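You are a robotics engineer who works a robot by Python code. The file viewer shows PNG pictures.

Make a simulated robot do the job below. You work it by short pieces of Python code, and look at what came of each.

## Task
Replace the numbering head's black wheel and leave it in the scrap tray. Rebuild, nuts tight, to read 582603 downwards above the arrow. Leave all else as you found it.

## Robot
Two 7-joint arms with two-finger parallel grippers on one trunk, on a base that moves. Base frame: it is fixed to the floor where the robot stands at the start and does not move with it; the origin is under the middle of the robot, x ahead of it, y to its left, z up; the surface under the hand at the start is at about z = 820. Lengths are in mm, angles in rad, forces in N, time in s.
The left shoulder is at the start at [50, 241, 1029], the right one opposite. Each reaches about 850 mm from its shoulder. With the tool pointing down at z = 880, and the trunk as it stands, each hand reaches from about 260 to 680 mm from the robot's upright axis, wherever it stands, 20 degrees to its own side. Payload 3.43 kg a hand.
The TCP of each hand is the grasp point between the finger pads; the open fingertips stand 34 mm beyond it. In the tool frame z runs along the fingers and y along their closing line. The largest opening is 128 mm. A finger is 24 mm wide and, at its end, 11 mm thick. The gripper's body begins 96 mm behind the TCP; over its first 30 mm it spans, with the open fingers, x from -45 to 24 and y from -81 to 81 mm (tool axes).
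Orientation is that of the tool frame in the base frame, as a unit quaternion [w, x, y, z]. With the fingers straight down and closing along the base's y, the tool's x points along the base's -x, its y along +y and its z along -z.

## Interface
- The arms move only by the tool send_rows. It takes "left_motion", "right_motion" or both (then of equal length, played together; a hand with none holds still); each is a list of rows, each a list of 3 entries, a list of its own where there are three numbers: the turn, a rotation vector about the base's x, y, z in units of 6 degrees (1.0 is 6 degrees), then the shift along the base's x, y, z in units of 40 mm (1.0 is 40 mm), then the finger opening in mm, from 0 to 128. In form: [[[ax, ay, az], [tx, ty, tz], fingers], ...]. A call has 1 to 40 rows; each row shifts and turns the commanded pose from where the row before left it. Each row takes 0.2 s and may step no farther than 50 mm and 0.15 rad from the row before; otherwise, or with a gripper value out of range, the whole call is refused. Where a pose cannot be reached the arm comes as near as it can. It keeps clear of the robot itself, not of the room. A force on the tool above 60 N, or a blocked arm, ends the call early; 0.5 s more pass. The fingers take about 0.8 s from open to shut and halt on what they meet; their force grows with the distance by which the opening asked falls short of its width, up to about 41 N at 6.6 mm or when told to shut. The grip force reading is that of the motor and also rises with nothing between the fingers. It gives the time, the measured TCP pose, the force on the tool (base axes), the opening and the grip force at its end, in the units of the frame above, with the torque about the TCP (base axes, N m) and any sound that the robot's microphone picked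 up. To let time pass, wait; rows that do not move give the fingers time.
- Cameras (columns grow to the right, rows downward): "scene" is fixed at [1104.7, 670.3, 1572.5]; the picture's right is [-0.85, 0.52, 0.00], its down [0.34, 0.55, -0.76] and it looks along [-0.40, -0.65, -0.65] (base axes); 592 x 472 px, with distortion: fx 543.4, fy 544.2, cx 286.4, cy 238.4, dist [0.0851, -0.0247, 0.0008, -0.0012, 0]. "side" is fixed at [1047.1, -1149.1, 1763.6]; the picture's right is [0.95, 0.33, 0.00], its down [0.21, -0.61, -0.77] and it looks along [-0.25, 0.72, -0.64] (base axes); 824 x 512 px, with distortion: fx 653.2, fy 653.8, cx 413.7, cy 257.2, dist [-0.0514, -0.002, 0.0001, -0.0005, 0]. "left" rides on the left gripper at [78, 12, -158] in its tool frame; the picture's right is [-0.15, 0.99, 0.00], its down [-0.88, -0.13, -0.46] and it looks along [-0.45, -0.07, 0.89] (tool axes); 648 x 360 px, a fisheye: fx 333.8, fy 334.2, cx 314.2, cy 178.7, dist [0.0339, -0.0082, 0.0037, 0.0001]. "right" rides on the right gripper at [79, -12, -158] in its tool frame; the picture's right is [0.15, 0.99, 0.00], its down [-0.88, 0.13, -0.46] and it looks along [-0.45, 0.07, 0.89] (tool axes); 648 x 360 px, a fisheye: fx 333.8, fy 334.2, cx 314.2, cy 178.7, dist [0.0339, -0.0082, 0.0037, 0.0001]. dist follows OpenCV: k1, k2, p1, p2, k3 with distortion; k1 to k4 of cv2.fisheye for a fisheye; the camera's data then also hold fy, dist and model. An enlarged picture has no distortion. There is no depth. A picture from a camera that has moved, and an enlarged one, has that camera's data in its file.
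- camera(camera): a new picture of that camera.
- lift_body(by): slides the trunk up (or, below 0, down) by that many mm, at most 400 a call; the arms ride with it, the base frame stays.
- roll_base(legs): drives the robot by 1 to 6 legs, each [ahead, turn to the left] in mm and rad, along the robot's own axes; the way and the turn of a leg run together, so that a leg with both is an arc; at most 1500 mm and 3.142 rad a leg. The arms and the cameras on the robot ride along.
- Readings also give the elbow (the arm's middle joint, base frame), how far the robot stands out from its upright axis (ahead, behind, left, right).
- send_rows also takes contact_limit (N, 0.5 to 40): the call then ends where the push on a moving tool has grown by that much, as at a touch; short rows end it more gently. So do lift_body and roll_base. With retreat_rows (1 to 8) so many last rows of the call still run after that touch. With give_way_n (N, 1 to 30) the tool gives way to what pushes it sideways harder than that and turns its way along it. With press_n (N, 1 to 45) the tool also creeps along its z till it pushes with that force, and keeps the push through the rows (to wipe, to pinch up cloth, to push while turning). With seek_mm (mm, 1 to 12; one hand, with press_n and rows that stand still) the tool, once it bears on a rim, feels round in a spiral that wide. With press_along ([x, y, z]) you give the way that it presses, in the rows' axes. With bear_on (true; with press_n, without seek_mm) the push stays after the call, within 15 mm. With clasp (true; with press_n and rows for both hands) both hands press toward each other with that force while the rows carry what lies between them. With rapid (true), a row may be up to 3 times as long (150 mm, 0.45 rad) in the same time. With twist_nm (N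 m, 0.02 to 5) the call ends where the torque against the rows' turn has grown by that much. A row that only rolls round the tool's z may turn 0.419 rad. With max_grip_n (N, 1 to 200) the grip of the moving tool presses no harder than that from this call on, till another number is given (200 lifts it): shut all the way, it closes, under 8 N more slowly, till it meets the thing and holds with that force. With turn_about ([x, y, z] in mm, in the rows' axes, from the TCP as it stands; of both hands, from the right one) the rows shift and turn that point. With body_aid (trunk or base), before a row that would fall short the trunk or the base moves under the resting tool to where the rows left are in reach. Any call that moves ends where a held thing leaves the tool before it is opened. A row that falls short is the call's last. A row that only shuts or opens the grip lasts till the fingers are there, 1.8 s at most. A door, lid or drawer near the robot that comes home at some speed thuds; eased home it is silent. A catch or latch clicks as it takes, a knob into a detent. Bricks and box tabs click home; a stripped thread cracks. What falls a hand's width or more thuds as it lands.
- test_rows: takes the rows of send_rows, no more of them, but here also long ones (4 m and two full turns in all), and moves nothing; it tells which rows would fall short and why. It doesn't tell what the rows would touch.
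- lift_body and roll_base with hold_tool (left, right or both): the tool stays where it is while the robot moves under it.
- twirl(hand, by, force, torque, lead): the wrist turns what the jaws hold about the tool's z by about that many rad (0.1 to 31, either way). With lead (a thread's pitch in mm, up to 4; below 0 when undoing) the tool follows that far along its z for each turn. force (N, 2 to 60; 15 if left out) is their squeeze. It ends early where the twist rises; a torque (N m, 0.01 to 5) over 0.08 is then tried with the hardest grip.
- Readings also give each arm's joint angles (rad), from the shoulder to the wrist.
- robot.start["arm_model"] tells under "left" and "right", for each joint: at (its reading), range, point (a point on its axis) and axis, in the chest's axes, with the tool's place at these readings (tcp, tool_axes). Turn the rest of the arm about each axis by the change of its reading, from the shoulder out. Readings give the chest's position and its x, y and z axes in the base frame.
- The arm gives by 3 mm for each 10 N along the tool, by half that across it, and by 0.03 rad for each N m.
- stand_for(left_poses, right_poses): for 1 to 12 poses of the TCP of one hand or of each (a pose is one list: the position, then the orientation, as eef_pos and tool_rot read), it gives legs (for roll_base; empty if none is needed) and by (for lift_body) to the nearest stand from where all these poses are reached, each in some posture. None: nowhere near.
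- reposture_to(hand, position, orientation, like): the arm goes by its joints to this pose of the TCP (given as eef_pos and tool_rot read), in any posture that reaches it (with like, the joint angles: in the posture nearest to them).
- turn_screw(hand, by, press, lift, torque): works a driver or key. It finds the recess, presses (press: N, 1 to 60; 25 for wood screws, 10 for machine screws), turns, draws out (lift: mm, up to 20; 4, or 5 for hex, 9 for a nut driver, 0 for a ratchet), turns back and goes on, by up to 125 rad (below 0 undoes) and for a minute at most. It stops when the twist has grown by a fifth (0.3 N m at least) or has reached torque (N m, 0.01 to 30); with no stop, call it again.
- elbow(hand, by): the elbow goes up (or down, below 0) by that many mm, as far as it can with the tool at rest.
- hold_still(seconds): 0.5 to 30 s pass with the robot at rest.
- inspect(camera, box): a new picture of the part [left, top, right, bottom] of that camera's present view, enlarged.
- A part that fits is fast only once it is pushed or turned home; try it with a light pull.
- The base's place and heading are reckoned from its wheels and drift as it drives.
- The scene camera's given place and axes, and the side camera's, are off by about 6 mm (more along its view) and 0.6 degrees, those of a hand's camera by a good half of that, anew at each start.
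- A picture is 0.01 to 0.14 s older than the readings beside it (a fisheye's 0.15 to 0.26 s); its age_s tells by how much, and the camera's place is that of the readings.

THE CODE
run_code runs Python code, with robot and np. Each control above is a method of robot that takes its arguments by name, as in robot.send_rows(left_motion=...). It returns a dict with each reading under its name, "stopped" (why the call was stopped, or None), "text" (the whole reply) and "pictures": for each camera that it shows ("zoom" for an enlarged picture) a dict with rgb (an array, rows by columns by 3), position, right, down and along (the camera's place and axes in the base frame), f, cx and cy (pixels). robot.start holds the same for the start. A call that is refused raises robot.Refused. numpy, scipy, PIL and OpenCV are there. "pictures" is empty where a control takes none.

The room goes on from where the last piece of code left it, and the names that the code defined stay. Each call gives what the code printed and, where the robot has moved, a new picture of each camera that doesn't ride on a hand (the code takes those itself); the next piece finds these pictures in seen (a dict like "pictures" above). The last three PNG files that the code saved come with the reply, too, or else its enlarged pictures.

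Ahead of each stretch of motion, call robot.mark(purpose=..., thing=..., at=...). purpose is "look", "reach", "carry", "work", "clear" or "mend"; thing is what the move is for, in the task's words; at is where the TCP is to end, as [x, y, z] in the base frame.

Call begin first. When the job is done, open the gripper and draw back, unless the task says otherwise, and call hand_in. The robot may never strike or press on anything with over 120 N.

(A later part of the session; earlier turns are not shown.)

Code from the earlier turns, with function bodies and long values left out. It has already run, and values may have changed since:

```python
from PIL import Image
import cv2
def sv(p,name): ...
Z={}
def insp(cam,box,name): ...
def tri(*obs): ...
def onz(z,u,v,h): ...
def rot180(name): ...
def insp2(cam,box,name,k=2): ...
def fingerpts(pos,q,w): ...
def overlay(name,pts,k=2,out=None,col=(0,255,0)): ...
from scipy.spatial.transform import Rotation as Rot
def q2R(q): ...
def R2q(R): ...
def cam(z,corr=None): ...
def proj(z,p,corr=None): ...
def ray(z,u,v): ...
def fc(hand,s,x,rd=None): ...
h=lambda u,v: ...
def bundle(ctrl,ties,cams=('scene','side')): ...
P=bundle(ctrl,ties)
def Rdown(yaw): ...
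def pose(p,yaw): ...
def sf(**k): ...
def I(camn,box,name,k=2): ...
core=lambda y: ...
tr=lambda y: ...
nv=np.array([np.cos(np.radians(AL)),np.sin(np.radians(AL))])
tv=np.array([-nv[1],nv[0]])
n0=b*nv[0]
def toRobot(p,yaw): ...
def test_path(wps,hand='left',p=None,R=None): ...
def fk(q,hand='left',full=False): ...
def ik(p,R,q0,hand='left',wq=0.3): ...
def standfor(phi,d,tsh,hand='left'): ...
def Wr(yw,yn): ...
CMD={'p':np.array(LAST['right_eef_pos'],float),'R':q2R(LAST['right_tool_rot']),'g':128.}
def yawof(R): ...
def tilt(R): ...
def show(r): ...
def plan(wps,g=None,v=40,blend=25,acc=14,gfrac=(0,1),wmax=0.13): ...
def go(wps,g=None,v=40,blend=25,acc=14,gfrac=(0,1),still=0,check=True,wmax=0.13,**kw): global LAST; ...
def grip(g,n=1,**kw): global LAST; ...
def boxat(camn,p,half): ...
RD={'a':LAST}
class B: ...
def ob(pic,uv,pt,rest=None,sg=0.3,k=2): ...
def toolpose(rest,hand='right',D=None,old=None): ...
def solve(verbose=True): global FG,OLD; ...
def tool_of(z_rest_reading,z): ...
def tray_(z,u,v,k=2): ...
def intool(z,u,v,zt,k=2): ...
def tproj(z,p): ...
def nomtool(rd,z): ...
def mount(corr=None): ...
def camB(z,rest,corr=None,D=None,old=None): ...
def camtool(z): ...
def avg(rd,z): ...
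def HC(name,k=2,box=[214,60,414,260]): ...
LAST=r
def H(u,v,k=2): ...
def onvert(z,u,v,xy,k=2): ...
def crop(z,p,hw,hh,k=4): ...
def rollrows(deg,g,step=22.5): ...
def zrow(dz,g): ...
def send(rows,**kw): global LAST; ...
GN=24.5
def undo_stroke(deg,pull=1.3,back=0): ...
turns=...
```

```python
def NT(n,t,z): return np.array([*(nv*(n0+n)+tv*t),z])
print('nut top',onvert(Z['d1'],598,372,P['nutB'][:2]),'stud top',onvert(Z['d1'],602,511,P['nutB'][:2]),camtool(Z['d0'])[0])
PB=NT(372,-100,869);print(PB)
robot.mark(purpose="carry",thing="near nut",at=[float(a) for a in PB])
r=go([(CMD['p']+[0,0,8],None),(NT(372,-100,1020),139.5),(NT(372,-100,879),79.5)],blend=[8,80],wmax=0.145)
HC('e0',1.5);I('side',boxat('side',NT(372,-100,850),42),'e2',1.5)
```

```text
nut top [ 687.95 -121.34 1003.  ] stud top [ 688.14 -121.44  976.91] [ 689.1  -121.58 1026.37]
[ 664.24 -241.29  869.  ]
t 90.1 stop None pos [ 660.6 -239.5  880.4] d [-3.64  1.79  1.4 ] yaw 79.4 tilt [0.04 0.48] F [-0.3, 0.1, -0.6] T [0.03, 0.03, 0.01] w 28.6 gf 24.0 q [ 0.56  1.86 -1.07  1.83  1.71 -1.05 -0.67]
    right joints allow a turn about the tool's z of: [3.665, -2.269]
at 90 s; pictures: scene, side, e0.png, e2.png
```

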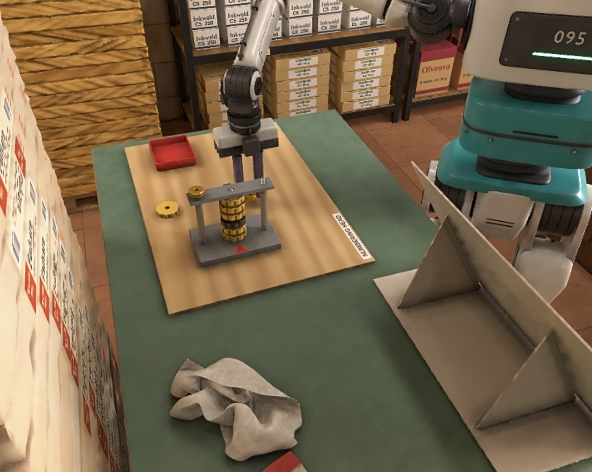

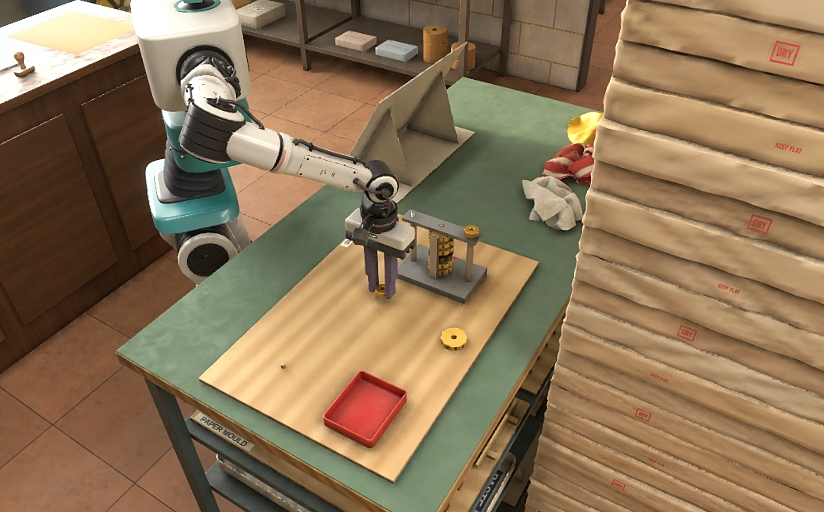

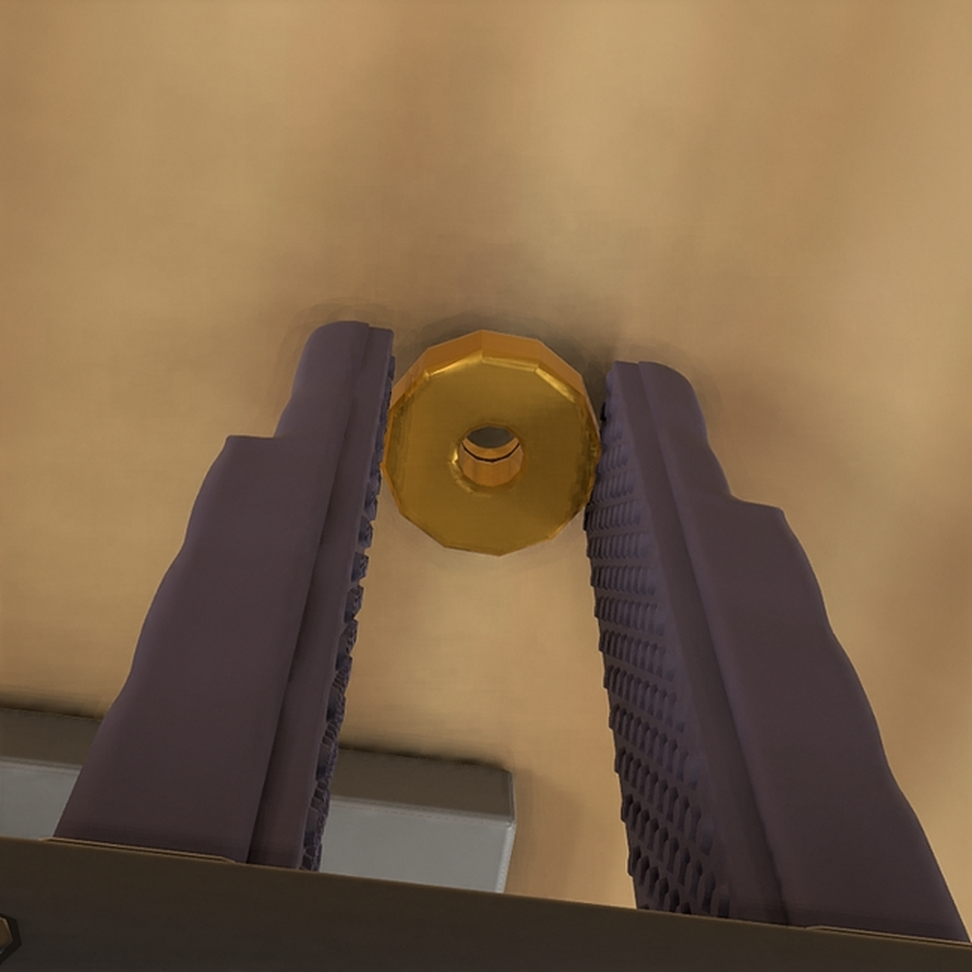

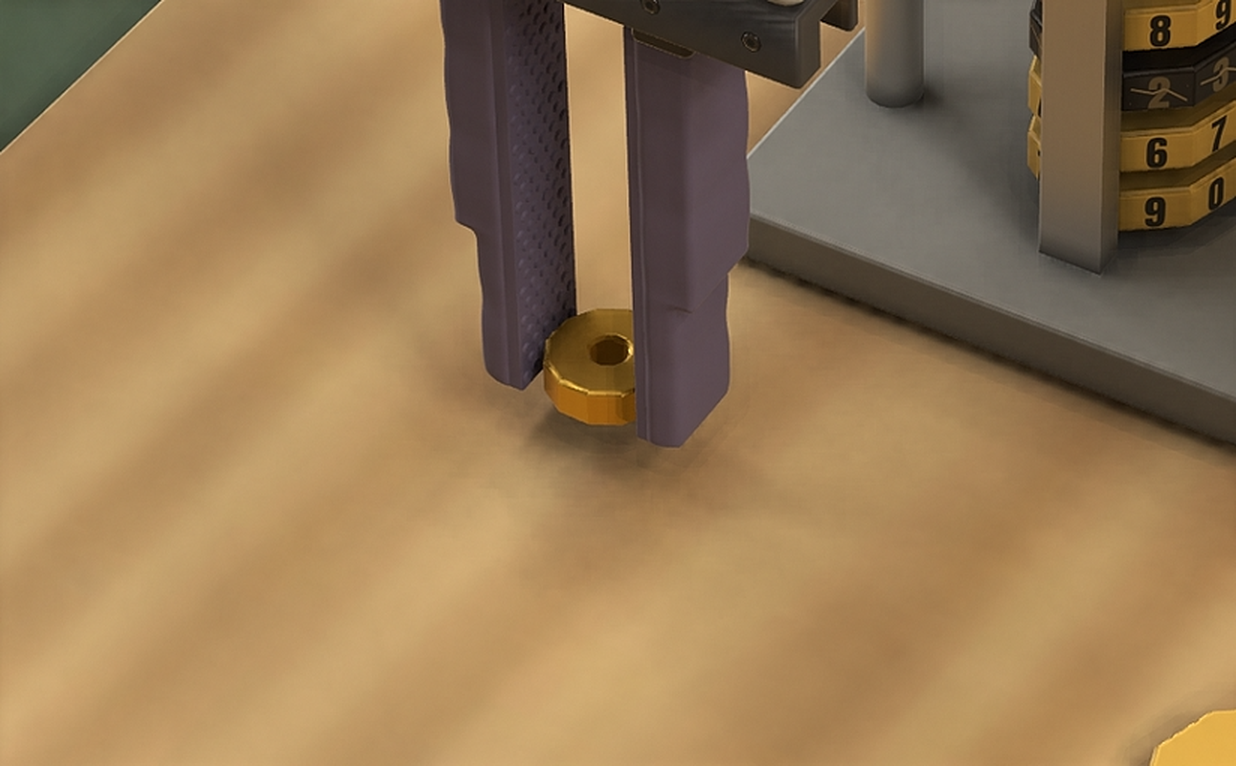

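```python
def touch(depth,lim=3,step=2.0,g=None):
    g=CMD['g'] if g is None else g
    n=int(np.ceil(depth/step));r=send(zrow(-depth/n,g)*n,contact_limit=lim)
    if r['stopped']: CMD['p']=np.array(r['right_eef_pos'],float)
    return r
cB=CMD['p'].copy()
r=touch(15);print(r['text'][-300:])
```

```text
t 92.2 stop stopped in row 8 (right hand): the force on the tool changed by as much as was asked; the commanded pose now lies on the row's line, as far along as the tool got pos [ 662.  -242.1  869.3] d [-2.24 -0.81 -9.7 ] yaw 79.6 tilt [0.06 0.65] F [-0.1, -1.3, -0.1] T [-0.01, 0.03, 0.02] w 28.6 gf 23.8 q [ 0.55  1.84 -1.09  1.81  1.7  -1.02 -0.68]
    right joints allow a turn about the tool's z of: [3.665, -2.269] | stopped in row 8 (right hand): the force on the tool changed by as much as was asked; the commanded pose now lies on the row's line, as far along as the tool got
 339.0, 644.0]
chest position: [82.4, 0.2, 1201.1]
chest axes: [[0.7554, 0.6553, 0.0001], [-0.6553, 0.7554, -0.0001], [-0.0001, 0.0, 1.0]]
stopped in row 8 (right hand): the force on the tool changed by as much as was asked; the commanded pose now lies on the row's line, as far along as the tool got
at 92 s; pictures: scene, side
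```

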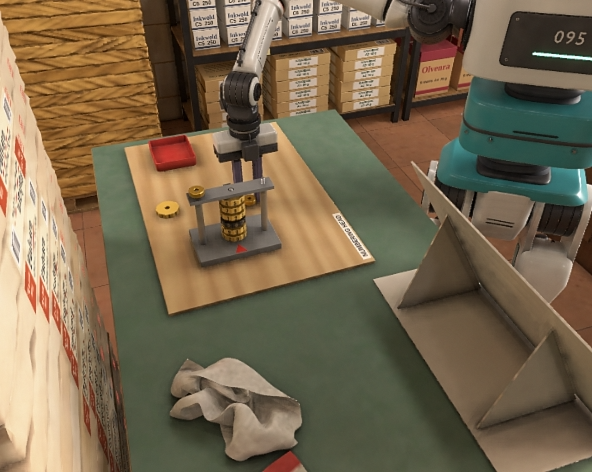

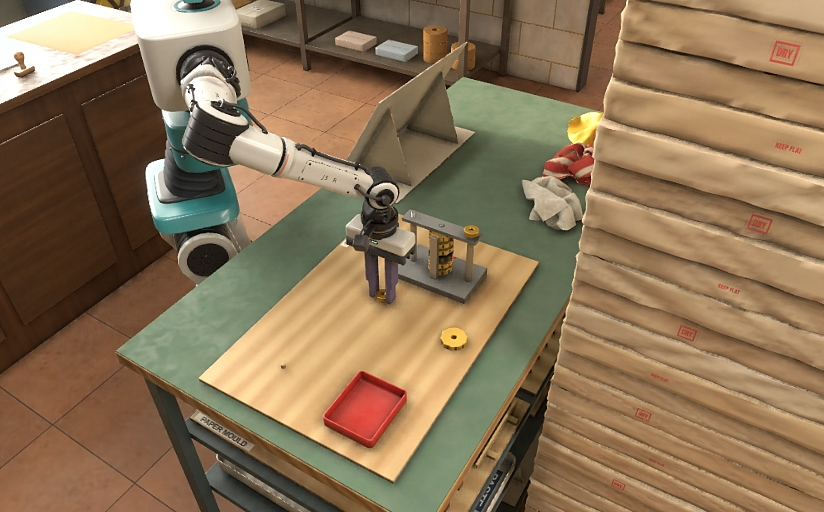

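```python
def touch(depth,lim=3,step=2.0,g=None):
    g=CMD['g'] if g is None else g
    n=int(np.ceil(depth/step));r=send(zrow(-depth/n,g)*n,contact_limit=lim)
    if r['stopped']: CMD['p'][2]=r['right_eef_pos'][2]-0.5
    return r
CMD['p']=np.array([cB[0],cB[1],868.8]);PARK={'nutB':(CMD['p'].copy(),79.5)}
robot.mark(purpose="clear",thing="near nut",at=[664,-241,930])
r=send(zrow(0,42))
z=HC('e1',1.5)
robot.mark(purpose="reach",thing="far nut",at=[817,-146,1002])
r=go([(NT(372,-100,940),70),(NT(390,-85,1050),10),([817.5,-146.5,1060],-90),([817.5,-146.5,1030],-110)],blend=[30,50,40],wmax=0.145)
RD['f']=avg(LAST,HC('f3'))
I('scene',boxat('scene',[817,-146,995],39),'f1',2);I('side',boxat('side',[817,-146,995],42),'f2',2)
```

```text
t 92.7 stop None pos [ 662.1 -242.   869.3] d [-2.14 -0.71  0.5 ] yaw 79.6 tilt [0.06 0.65] F [-0.6, 0.0, -0.2] T [0.0, 0.01, -0.01] w 42.4 gf 0.1 q [ 0.55  1.84 -1.09  1.81  1.7  -1.02 -0.68]
    right_mean force: [-0.28, -0.35, -0.1] | right joints allow a turn about the tool's z of: [3.665, -2.269]
t 98.4 stop None pos [ 813.3 -146.4 1030.4] d [-4.2  0.1  0.4] yaw -110.2 tilt [-0.15 -0.38] F [0.2, 0.1, -0.3] T [0.02, -0.02, 0.03] w 42.4 gf 0.1 q [-0.68  2.17  0.2   1.12  2.25 -1.32  2.37]
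    right joints allow a turn about the tool's z of: [0.698, -5.411]
at 98 s; pictures: scene, side, f3.png, f1.png, f2.png
```

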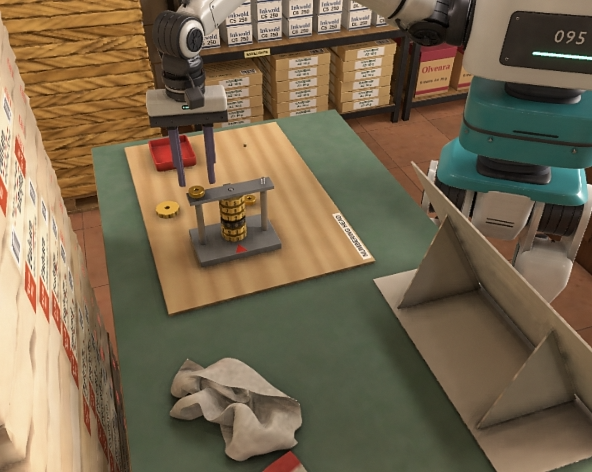

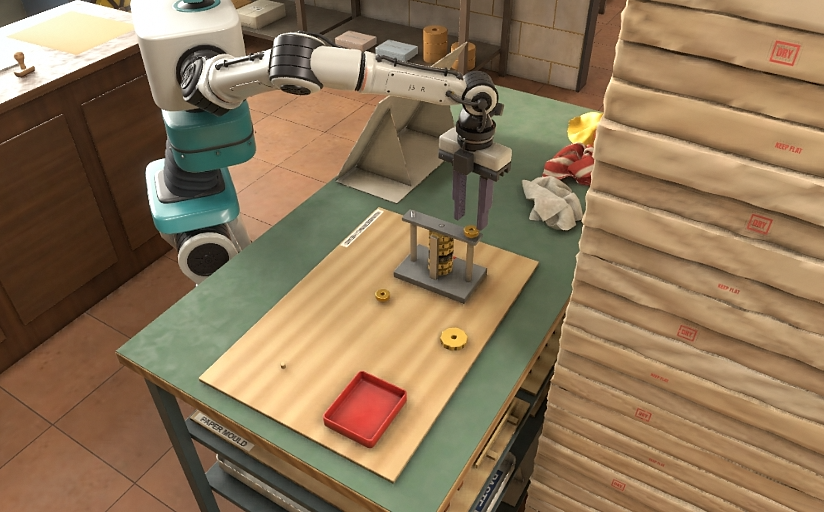

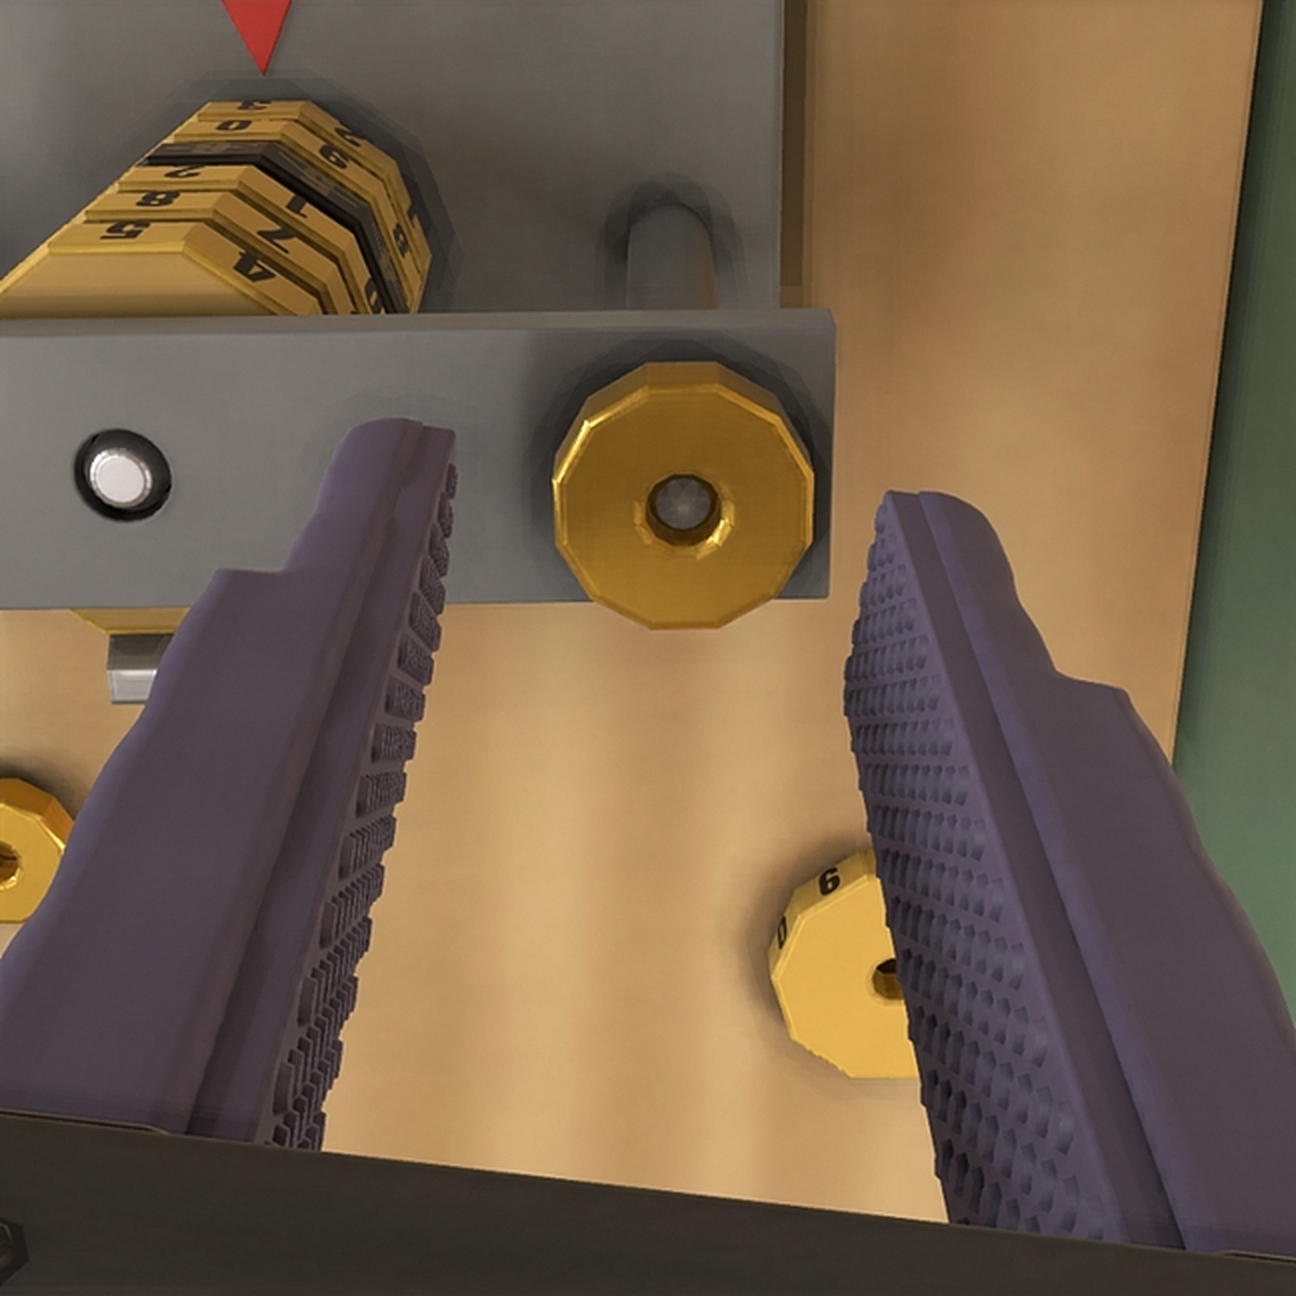

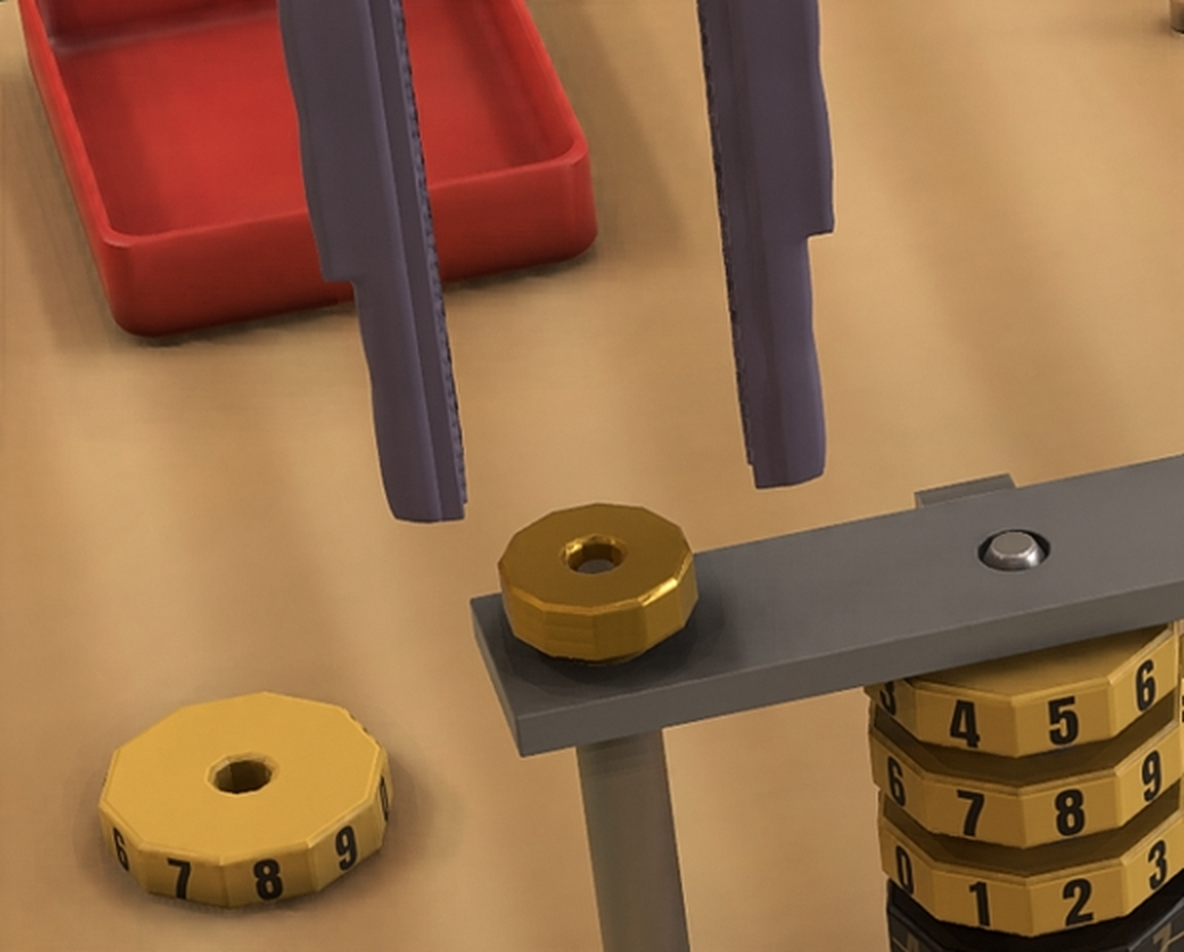

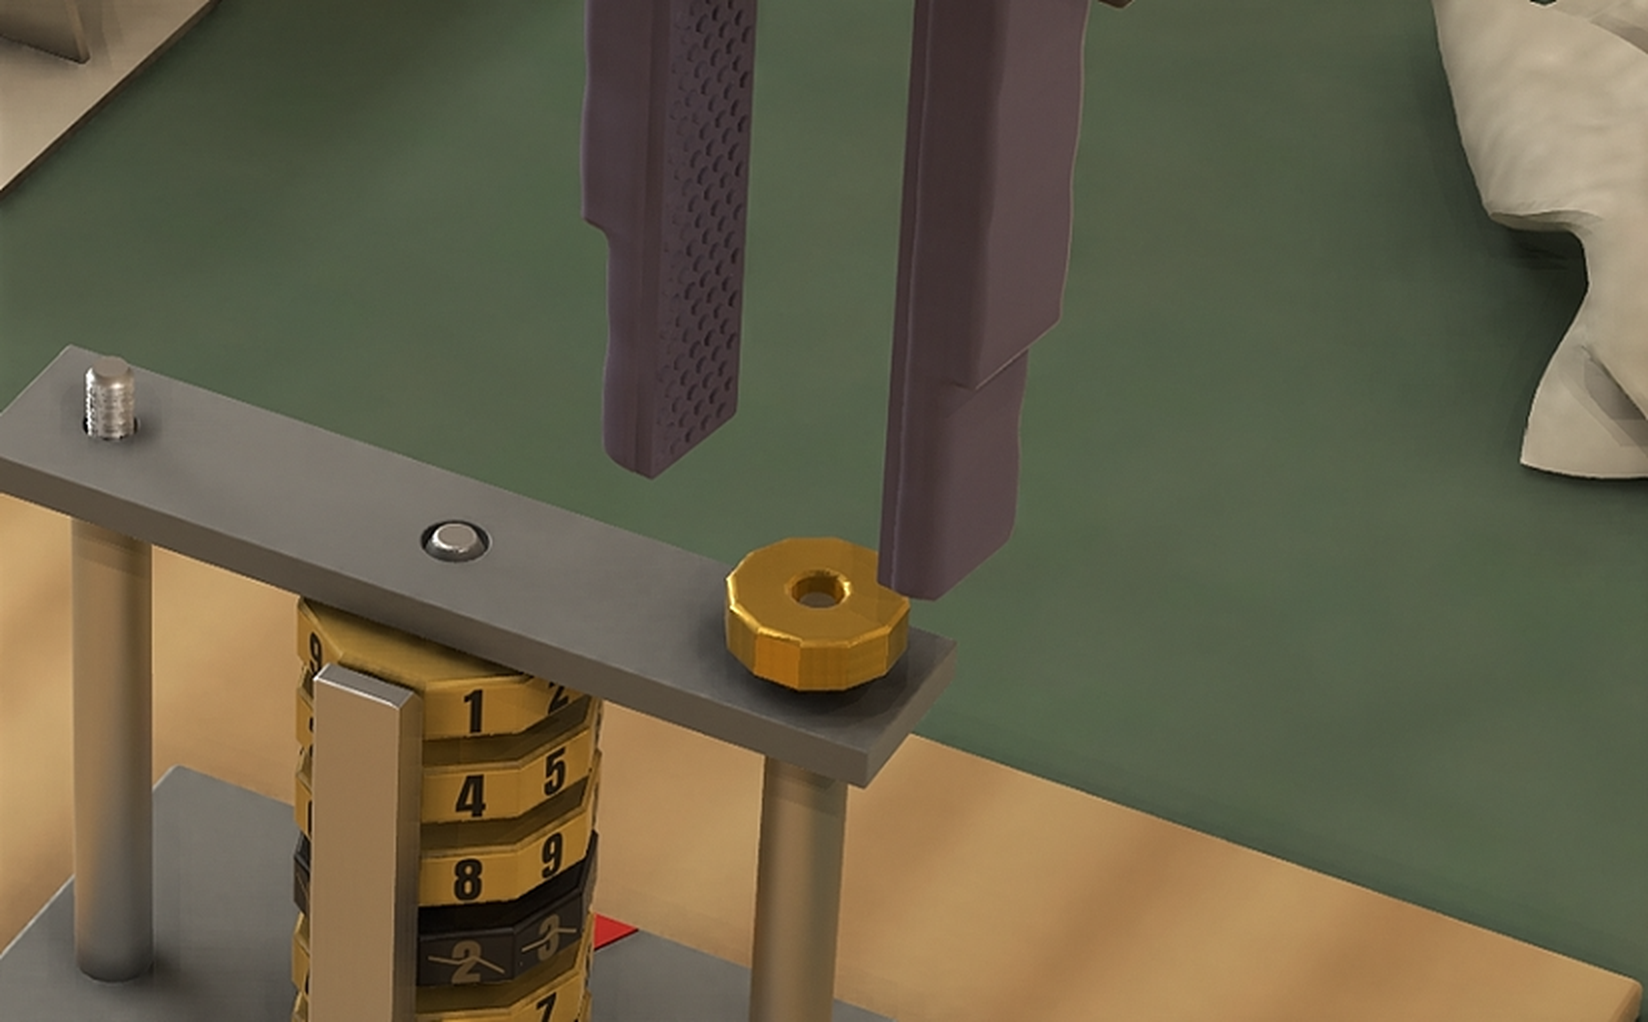

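```python
# keep the old pictures that were stored under the same names
for pic,uv,f_ in (('f1',(464,519),(1,1)),('f1',(756,488),(-1,1)),('f2',(653,479),(-1,-1)),('f2',(736,413),(-1,1)),('f2',(879,580),(1,-1)),('f3',(455,431),(-1,1)),('f3',(888,491),(1,1)),('f3',(845,685),(1,-1))):
    ob(pic,uv,('f','right')+f_,'f',0.25)
P['studB']=np.array([688.1,-121.4,976.9])
for pic,uv,n in (('f1',(596,553),'nutA'),('f2',(819,587),'nutA'),('f3',(683,509),'nutA'),('f1',(1014,544),'pin'),('f2',(455,537),'pin'),('f3',(119,479),'pin'),('f1',(518,716),'br++'),('f2',(956,642),'br++'),('f3',(834,327),'br++'),('f1',(471,601),'br+-'),('f2',(867,753),'br+-'),('f3',(829,597),'br+-'),('f1',(243,773),'spare'),('f3',(893,983),'spare'),('f2',(111,367),'studB'),('d1',(602,511),'studB')):
    ob(pic,uv,n,'f',0.3 if n!='spare' else .6)
solve()
def rel(rest,names):
    p,R,p2,R2=toolpose(rest);print('true tool',p2,'yaw %.1f'%yawof(R2),tilt(R2),'cmd',CMD['p'])
    for n in names: print(n,P[n],'in tool',R2.T@(P[n]-p2),'minus tool',P[n]-p2)
    return p2,R2
p2,R2=rel('f',['nutA','pin','studB','nutB']);TC=mount();print(TC[0])
```

```text
cost 40.71569075013354 n 102
scene [-1.08 -0.92  1.75] [ 0.06 -0.52 -0.16]
side [-2.86  0.02  7.88] [ 0.04 -0.01  0.25]
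right [-0.84  5.51 -1.9 ] [-0.03  0.09  0.12]
FG [11.25 34.06  0.88] OLD [-1.64  0.87] -0.10608903365700448
0 [-0.09  0.05  0.06] [-0.03  0.    0.02]
a [ 0.05  0.06 -0.18] [-0.13  0.05 -0.  ]
b [ 0.29 -0.67  0.15] [-0.01  0.01 -0.02]
f [-0.17  0.57 -0.01] [-0.07 -0.03  0.05]
  res ('scene', 'tray-+', None, array([-0.71,  0.47]))
  res ('side', 'tray-+', None, array([-0.73, -0.44]))
  res ('side', ('f', 'right', 1, 1), '0', array([ 0.9 , -0.36]))
  res ('side', ('f', 'left', 1, 1), '0', array([ 0.93, -0.02]))
  res ('right', ('f', 'right', -1, -1), '0', array([-0.1 , -0.94]))
true tool [ 813.98 -145.52 1030.64] yaw -110.1 [-0.21 -0.38] cmd [ 817.5 -146.5 1030. ]
nutA [ 817.34 -146.64  979.75] in tool [ 0.17  3.16 50.92] minus tool [  3.36  -1.12 -50.9 ]
pin [ 752.83 -134.18  965.6 ] in tool [-10.32 -61.81  64.59] minus tool [-61.15  11.34 -65.04]
studB [ 688.2  -121.81  976.72] in tool [ -20.97 -126.65   53.  ] minus tool [-125.78   23.71  -53.92]
nutB [ 688.24 -121.66  979.93] in tool [ -20.82 -126.64   49.79] minus tool [-125.74   23.85  -50.72]
[  74.88  -12.25 -162.2 ]
at 98 s; pictures: none, as the robot has not moved
```

```python
r=go([(CMD['p']+[3.36,-1.12,-28.4],-130.8)],g=38,v=14,acc=7)
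RD['g']=avg(LAST,HC('g3'))
I('scene',boxat('scene',[817,-146,995],39),'g1',2)
def mark_axis(name,zt,k=2,rad=None):
    z=Z[name];im=cv2.resize(z['rgb'],None,fx=k,fy=k,interpolation=cv2.INTER_CUBIC).copy()
    for t in np.atleast_1d(zt):
        u,v=(tproj(z,[0,0,t])+.5)*k-.5;cv2.drawMarker(im,(int(round(u)),int(round(v))),(0,255,0),cv2.MARKER_CROSS,24,1)
        if rad:
            a=np.linspace(0,2*np.pi,73);c=(tproj(z,np.stack([rad*np.cos(a),rad*np.sin(a),0*a+t],1))+.5)*k-.5
            cv2.polylines(im,[(c*16).astype(np.int32)],True,(0,255,0),1,cv2.LINE_AA,4)
    Image.fromarray(im).save(name+'.png')
mark_axis('g3',RD['g']['right_eef_pos'][2]-979.7,rad=14.6)
```

```text
t 99.7 stop None pos [ 819.  -147.  1001.5] d [-1.86  0.62 -0.1 ] yaw -131.1 tilt [-0.41  0.07] F [0.8, -0.8, 0.3] T [0.01, 0.0, 0.01] w 38.6 gf 0.1 q [-0.76  2.19  0.17  1.1   2.3  -1.25  2.7 ]
    right joints allow a turn about the tool's z of: [0.349, -5.76]
at 100 s; pictures: scene, side, g1.png, g3.png
```

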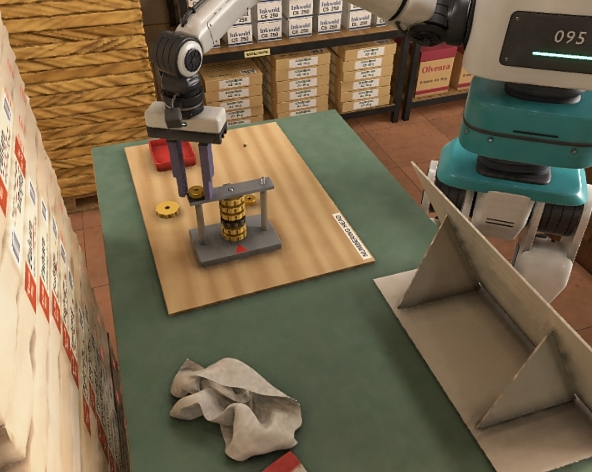

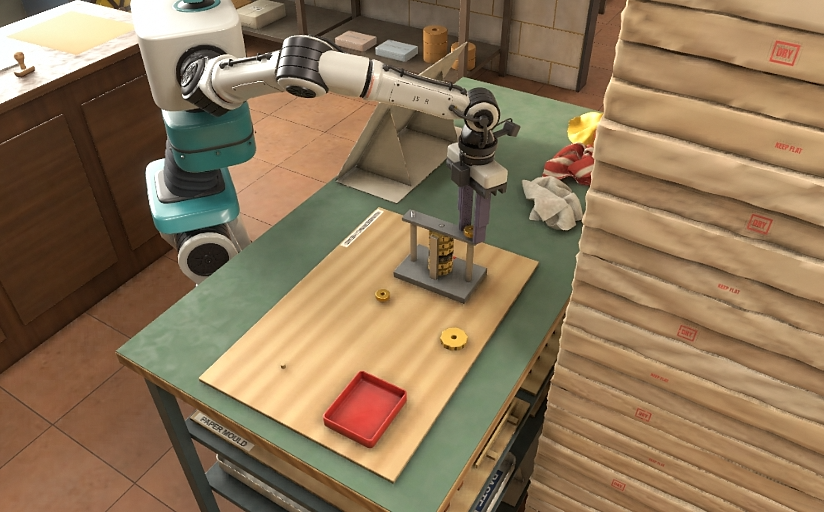

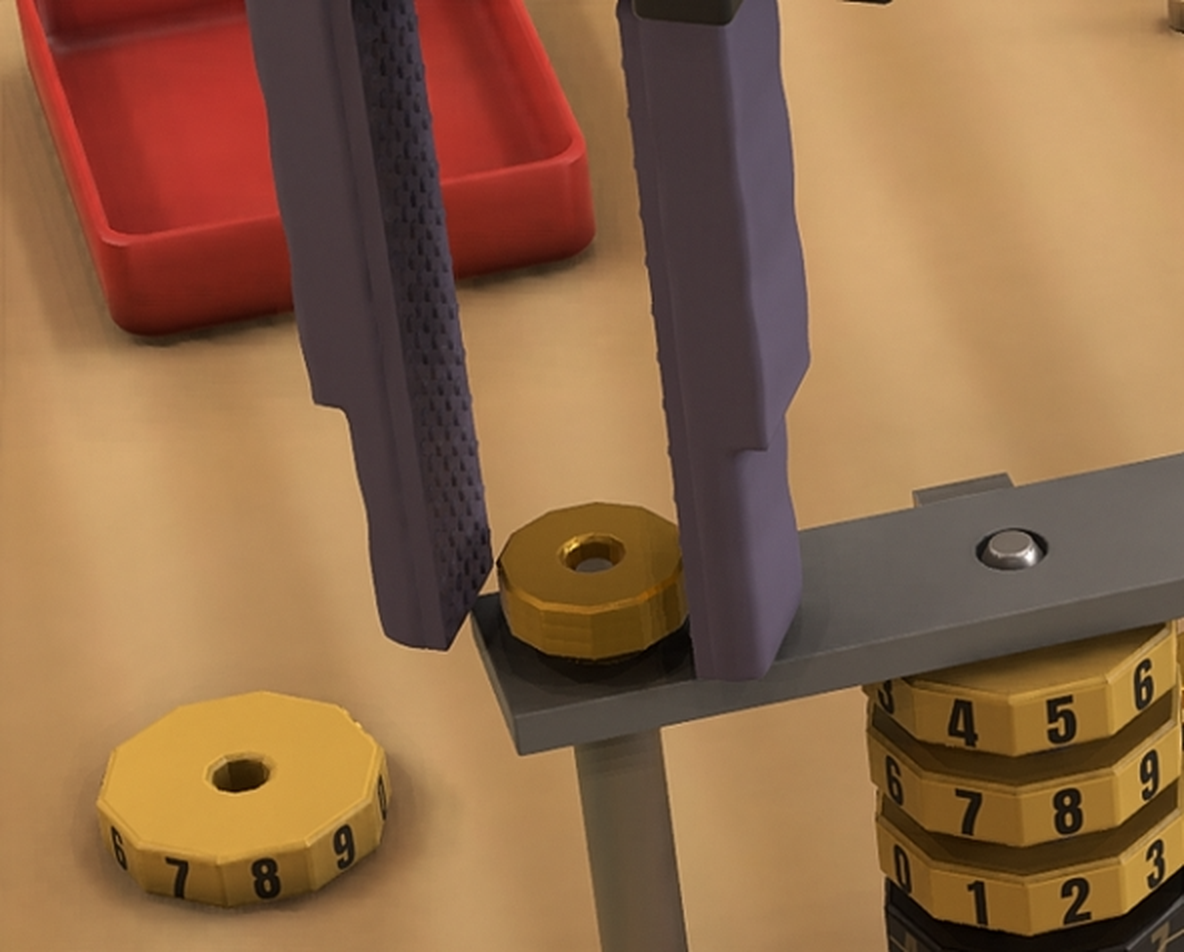

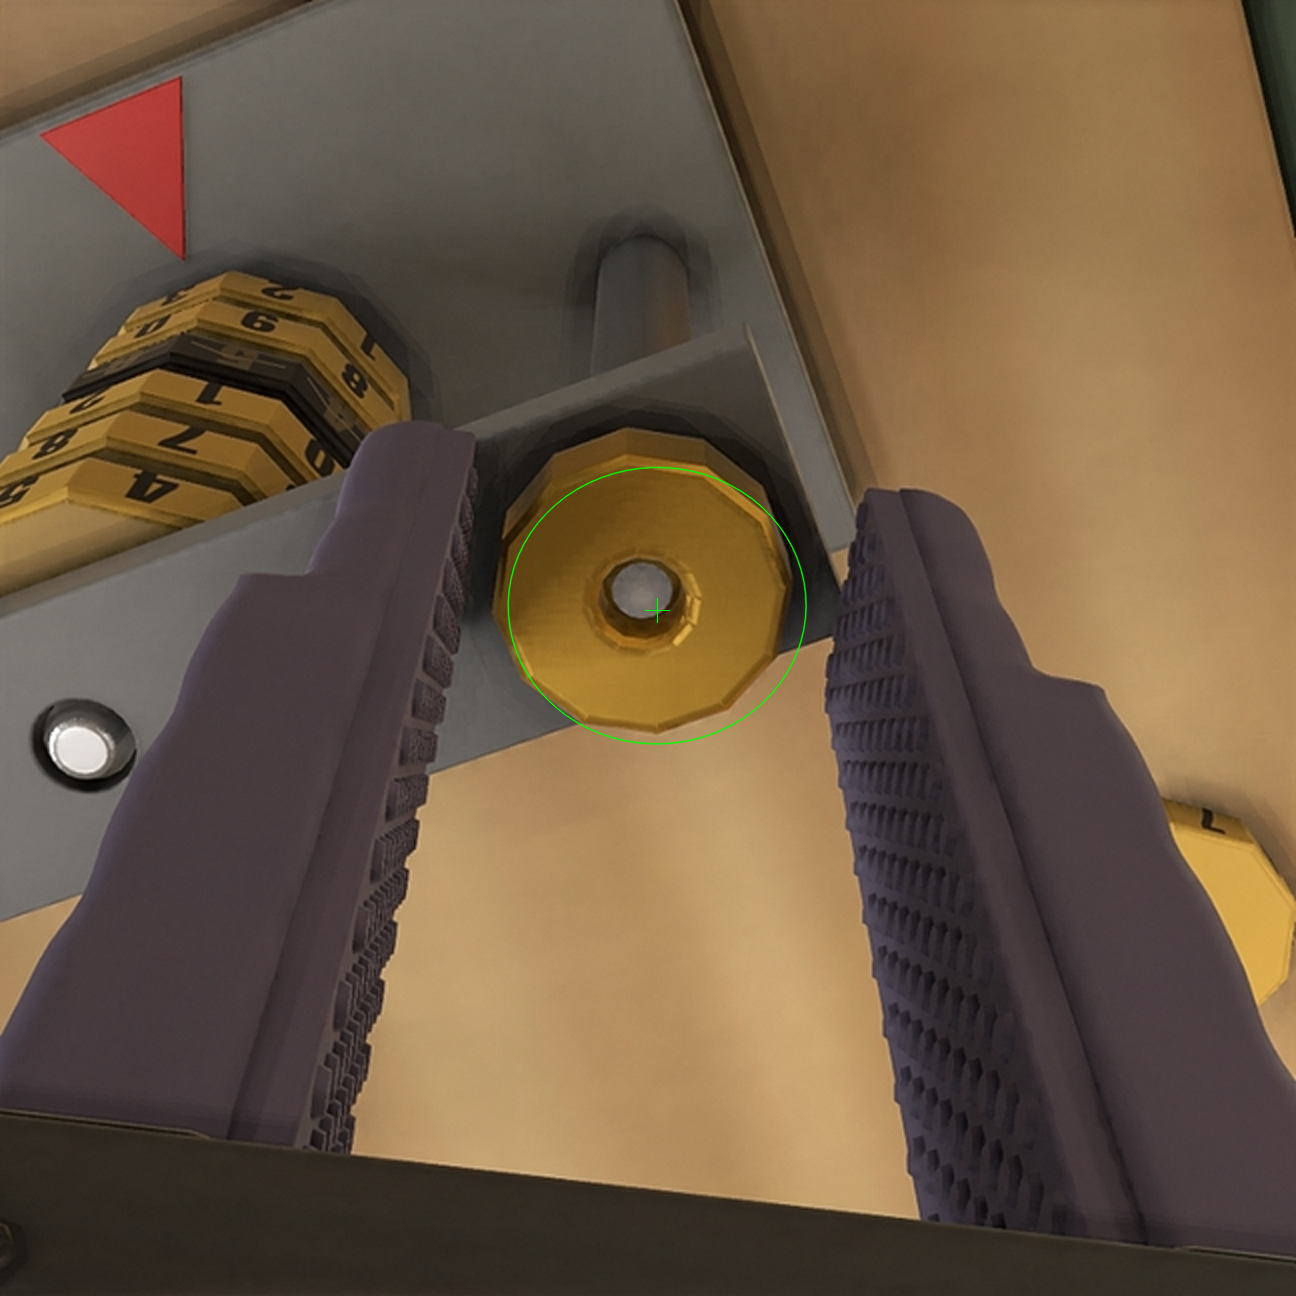

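```python
o=intool(Z['g3'],642,599,22.3);d=CMD['R']@np.array([o[0],o[1],0]);print(o,d)
robot.mark(purpose="work",thing="far nut",at=[817,-146.6,1008])
r=send([[[0,0,0],[float(a) for a in d*0.9/40],38.]]+zrow(0,0)+zrow(0,0))
tot=0
for a in(1,1,1.5,2.5,6):
    r=send([[[0,0,a/6],[0,0,0],0.]]);tot+=a
    if abs(r['right_torque'][2])>1.2: break
print(tot)
```

```text
[ 0.65 -1.55 22.3 ] [-0.75  1.5   0.  ]
t 100.6 stop None pos [ 818.9 -146.9 1000.8] d [-1.29 -0.63 -0.8 ] yaw -131.1 tilt [-0.41  0.07] F [0.6, -0.1, 0.2] T [0.02, 0.04, 0.0] w 28.0 gf 41.0 q [-0.75  2.19  0.17  1.1   2.3  -1.24  2.7 ]
    right_mean force: [0.27, 0.34, 0.4] | right joints allow a turn about the tool's z of: [0.349, -5.76]
t 101.5 stop None pos [ 818.9 -146.9 1000.8] d [-1.29 -0.63 -0.8 ] yaw -130.1 tilt [-0.26  0.01] F [-0.9, 0.2, 0.0] T [-0.03, -0.07, -0.04] w 28.0 gf 41.0 q [-0.75  2.19  0.17  1.1   2.3  -1.25  2.69]
    right joints allow a turn about the tool's z of: [0.349, -5.76]
t 102.0 stop None pos [ 818.9 -146.9 1000.8] d [-1.29 -0.63 -0.8 ] yaw -129.2 tilt [-0.26  0.01] F [-0.9, 0.9, -1.6] T [0.01, -0.05, -0.08] w 28.0 gf 40.8 q [-0.75  2.18  0.18  1.11  2.29 -1.25  2.68]
    right joints allow a turn about the tool's z of: [0.524, -5.76]
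t 102.5 stop None pos [ 818.9 -146.9 1000.8] d [-1.29 -0.63 -0.8 ] yaw -127.4 tilt [-0.36 -0.05] F [-1.6, 1.2, -3.2] T [-0.03, -0.04, -0.03] w 28.0 gf 40.8 q [-0.75  2.19  0.15  1.11  2.31 -1.24  2.64]
    right joints allow a turn about the tool's z of: [0.524, -5.76]
t 103.0 stop None pos [ 818.9 -146.9 1000.8] d [-1.29 -0.63 -0.8 ] yaw -125.0 tilt [-0.36 -0.06] F [-1.0, 1.1, -0.9] T [0.0, 0.02, -0.04] w 28.0 gf 41.0 q [-0.75  2.19  0.16  1.11  2.3  -1.24  2.6 ]
    right joints allow a turn about the tool's z of: [0.524, -5.76]
t 103.6 stop None pos [ 818.9 -146.9 1000.9] d [-1.29 -0.63 -0.7 ] yaw -118.9 tilt [-0.26 -0.02] F [-0.4, 3.4, -2.0] T [-0.01, -0.04, -0.05] w 28.0 gf 40.5 q [-0.75  2.18  0.18  1.11  2.29 -1.25  2.5 ]
    right joints allow a turn about the tool's z of: [0.698, -5.585]
12.0
at 104 s; pictures: scene, side
```

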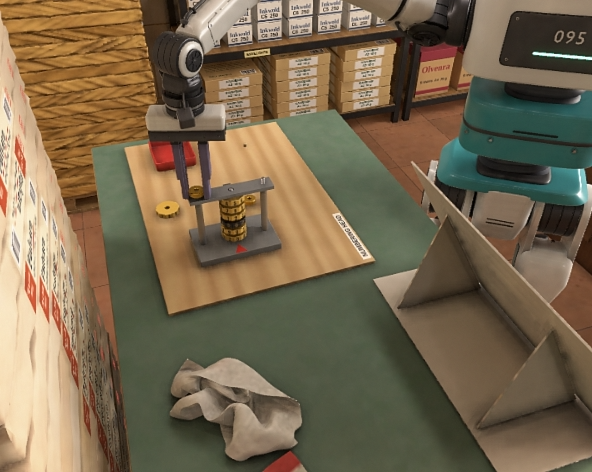

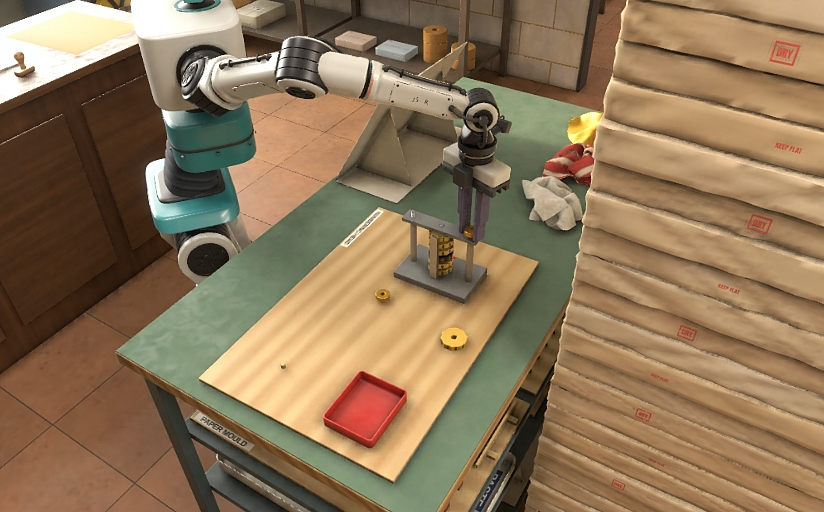

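```python
r=send(zrow(1.0+1.3,0)+rollrows(288,0)+zrow(0,0)*3);turns=300/360
for i in range(4):
    if r['stopped']: break
    r=undo_stroke(300,back=300);turns+=300/360
    print('turns',turns)
HC('h0',1.5);I('scene',boxat('scene',[817,-146,995],39),'h1',2)
```

```text
t 107.2 stop None pos [ 819.2 -145.8 1000.6] d [-0.99  0.47 -3.3 ] yaw 169.1 tilt [-0.43  0.27] F [-1.6, -2.0, -3.3] T [-0.01, 0.0, 0.01] w 28.0 gf 41.4 q [-0.94  2.    0.7   1.1   1.92 -1.45 -2.42]
    right_mean force: [-2.17, -1.65, -4.05] | right joints allow a turn about the tool's z of: [5.585, -0.524]
38
t 116.6 stop None pos [ 817.3 -146.8 1003.9] d [-2.89 -0.53 -1.04] yaw 169.3 tilt [-0.54  0.4 ] F [0.1, -3.7, -2.0] T [0.04, 0.01, -0.09] w 28.4 gf 23.6 q [-0.94  2.    0.71  1.09  1.91 -1.46 -2.42]
    right_mean force: [-0.17, -3.37, -2.86] | right joints allow a turn about the tool's z of: [5.585, -0.524]
turns 1.6666666666666667
38
t 126.0 stop None pos [ 819.5 -146.5 1005.2] d [-0.69 -0.23 -0.78] yaw 168.9 tilt [-0.56  0.17] F [-0.3, -2.6, -0.3] T [-0.04, -0.02, -0.03] w 28.4 gf 24.2 q [-0.94  2.    0.72  1.09  1.91 -1.46 -2.42]
    right_mean force: [0.2, -3.36, -0.73] | right joints allow a turn about the tool's z of: [5.585, -0.524]
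turns 2.5
38
t 135.1 stop None pos [ 820.1 -146.8 1006.7] d [-0.09 -0.53 -0.33] yaw 169.2 tilt [-0.47 -0.07] F [2.7, -2.0, -2.8] T [-0.02, 0.03, 0.04] w 28.4 gf 24.6 q [-0.94  1.99  0.71  1.1   1.9  -1.46 -2.42]
    right_mean force: [0.95, -2.08, -2.42] | right joints allow a turn about the tool's z of: [5.585, -0.524]
turns 3.3333333333333335
38
t 144.1 stop None pos [ 818.1 -145.1 1008.4] d [-2.09  1.17  0.33] yaw 169.4 tilt [-0.34  0.03] F [1.2, -2.0, -0.8] T [-0.09, -0.06, -0.01] w 28.4 gf 23.8 q [-0.93  1.99  0.71  1.1   1.9  -1.46 -2.42]
    right_mean force: [1.83, -1.93, -0.21] | right joints allow a turn about the tool's z of: [5.585, -0.524]
turns 4.166666666666667
at 144 s; pictures: scene, side, h0.png, h1.png
```

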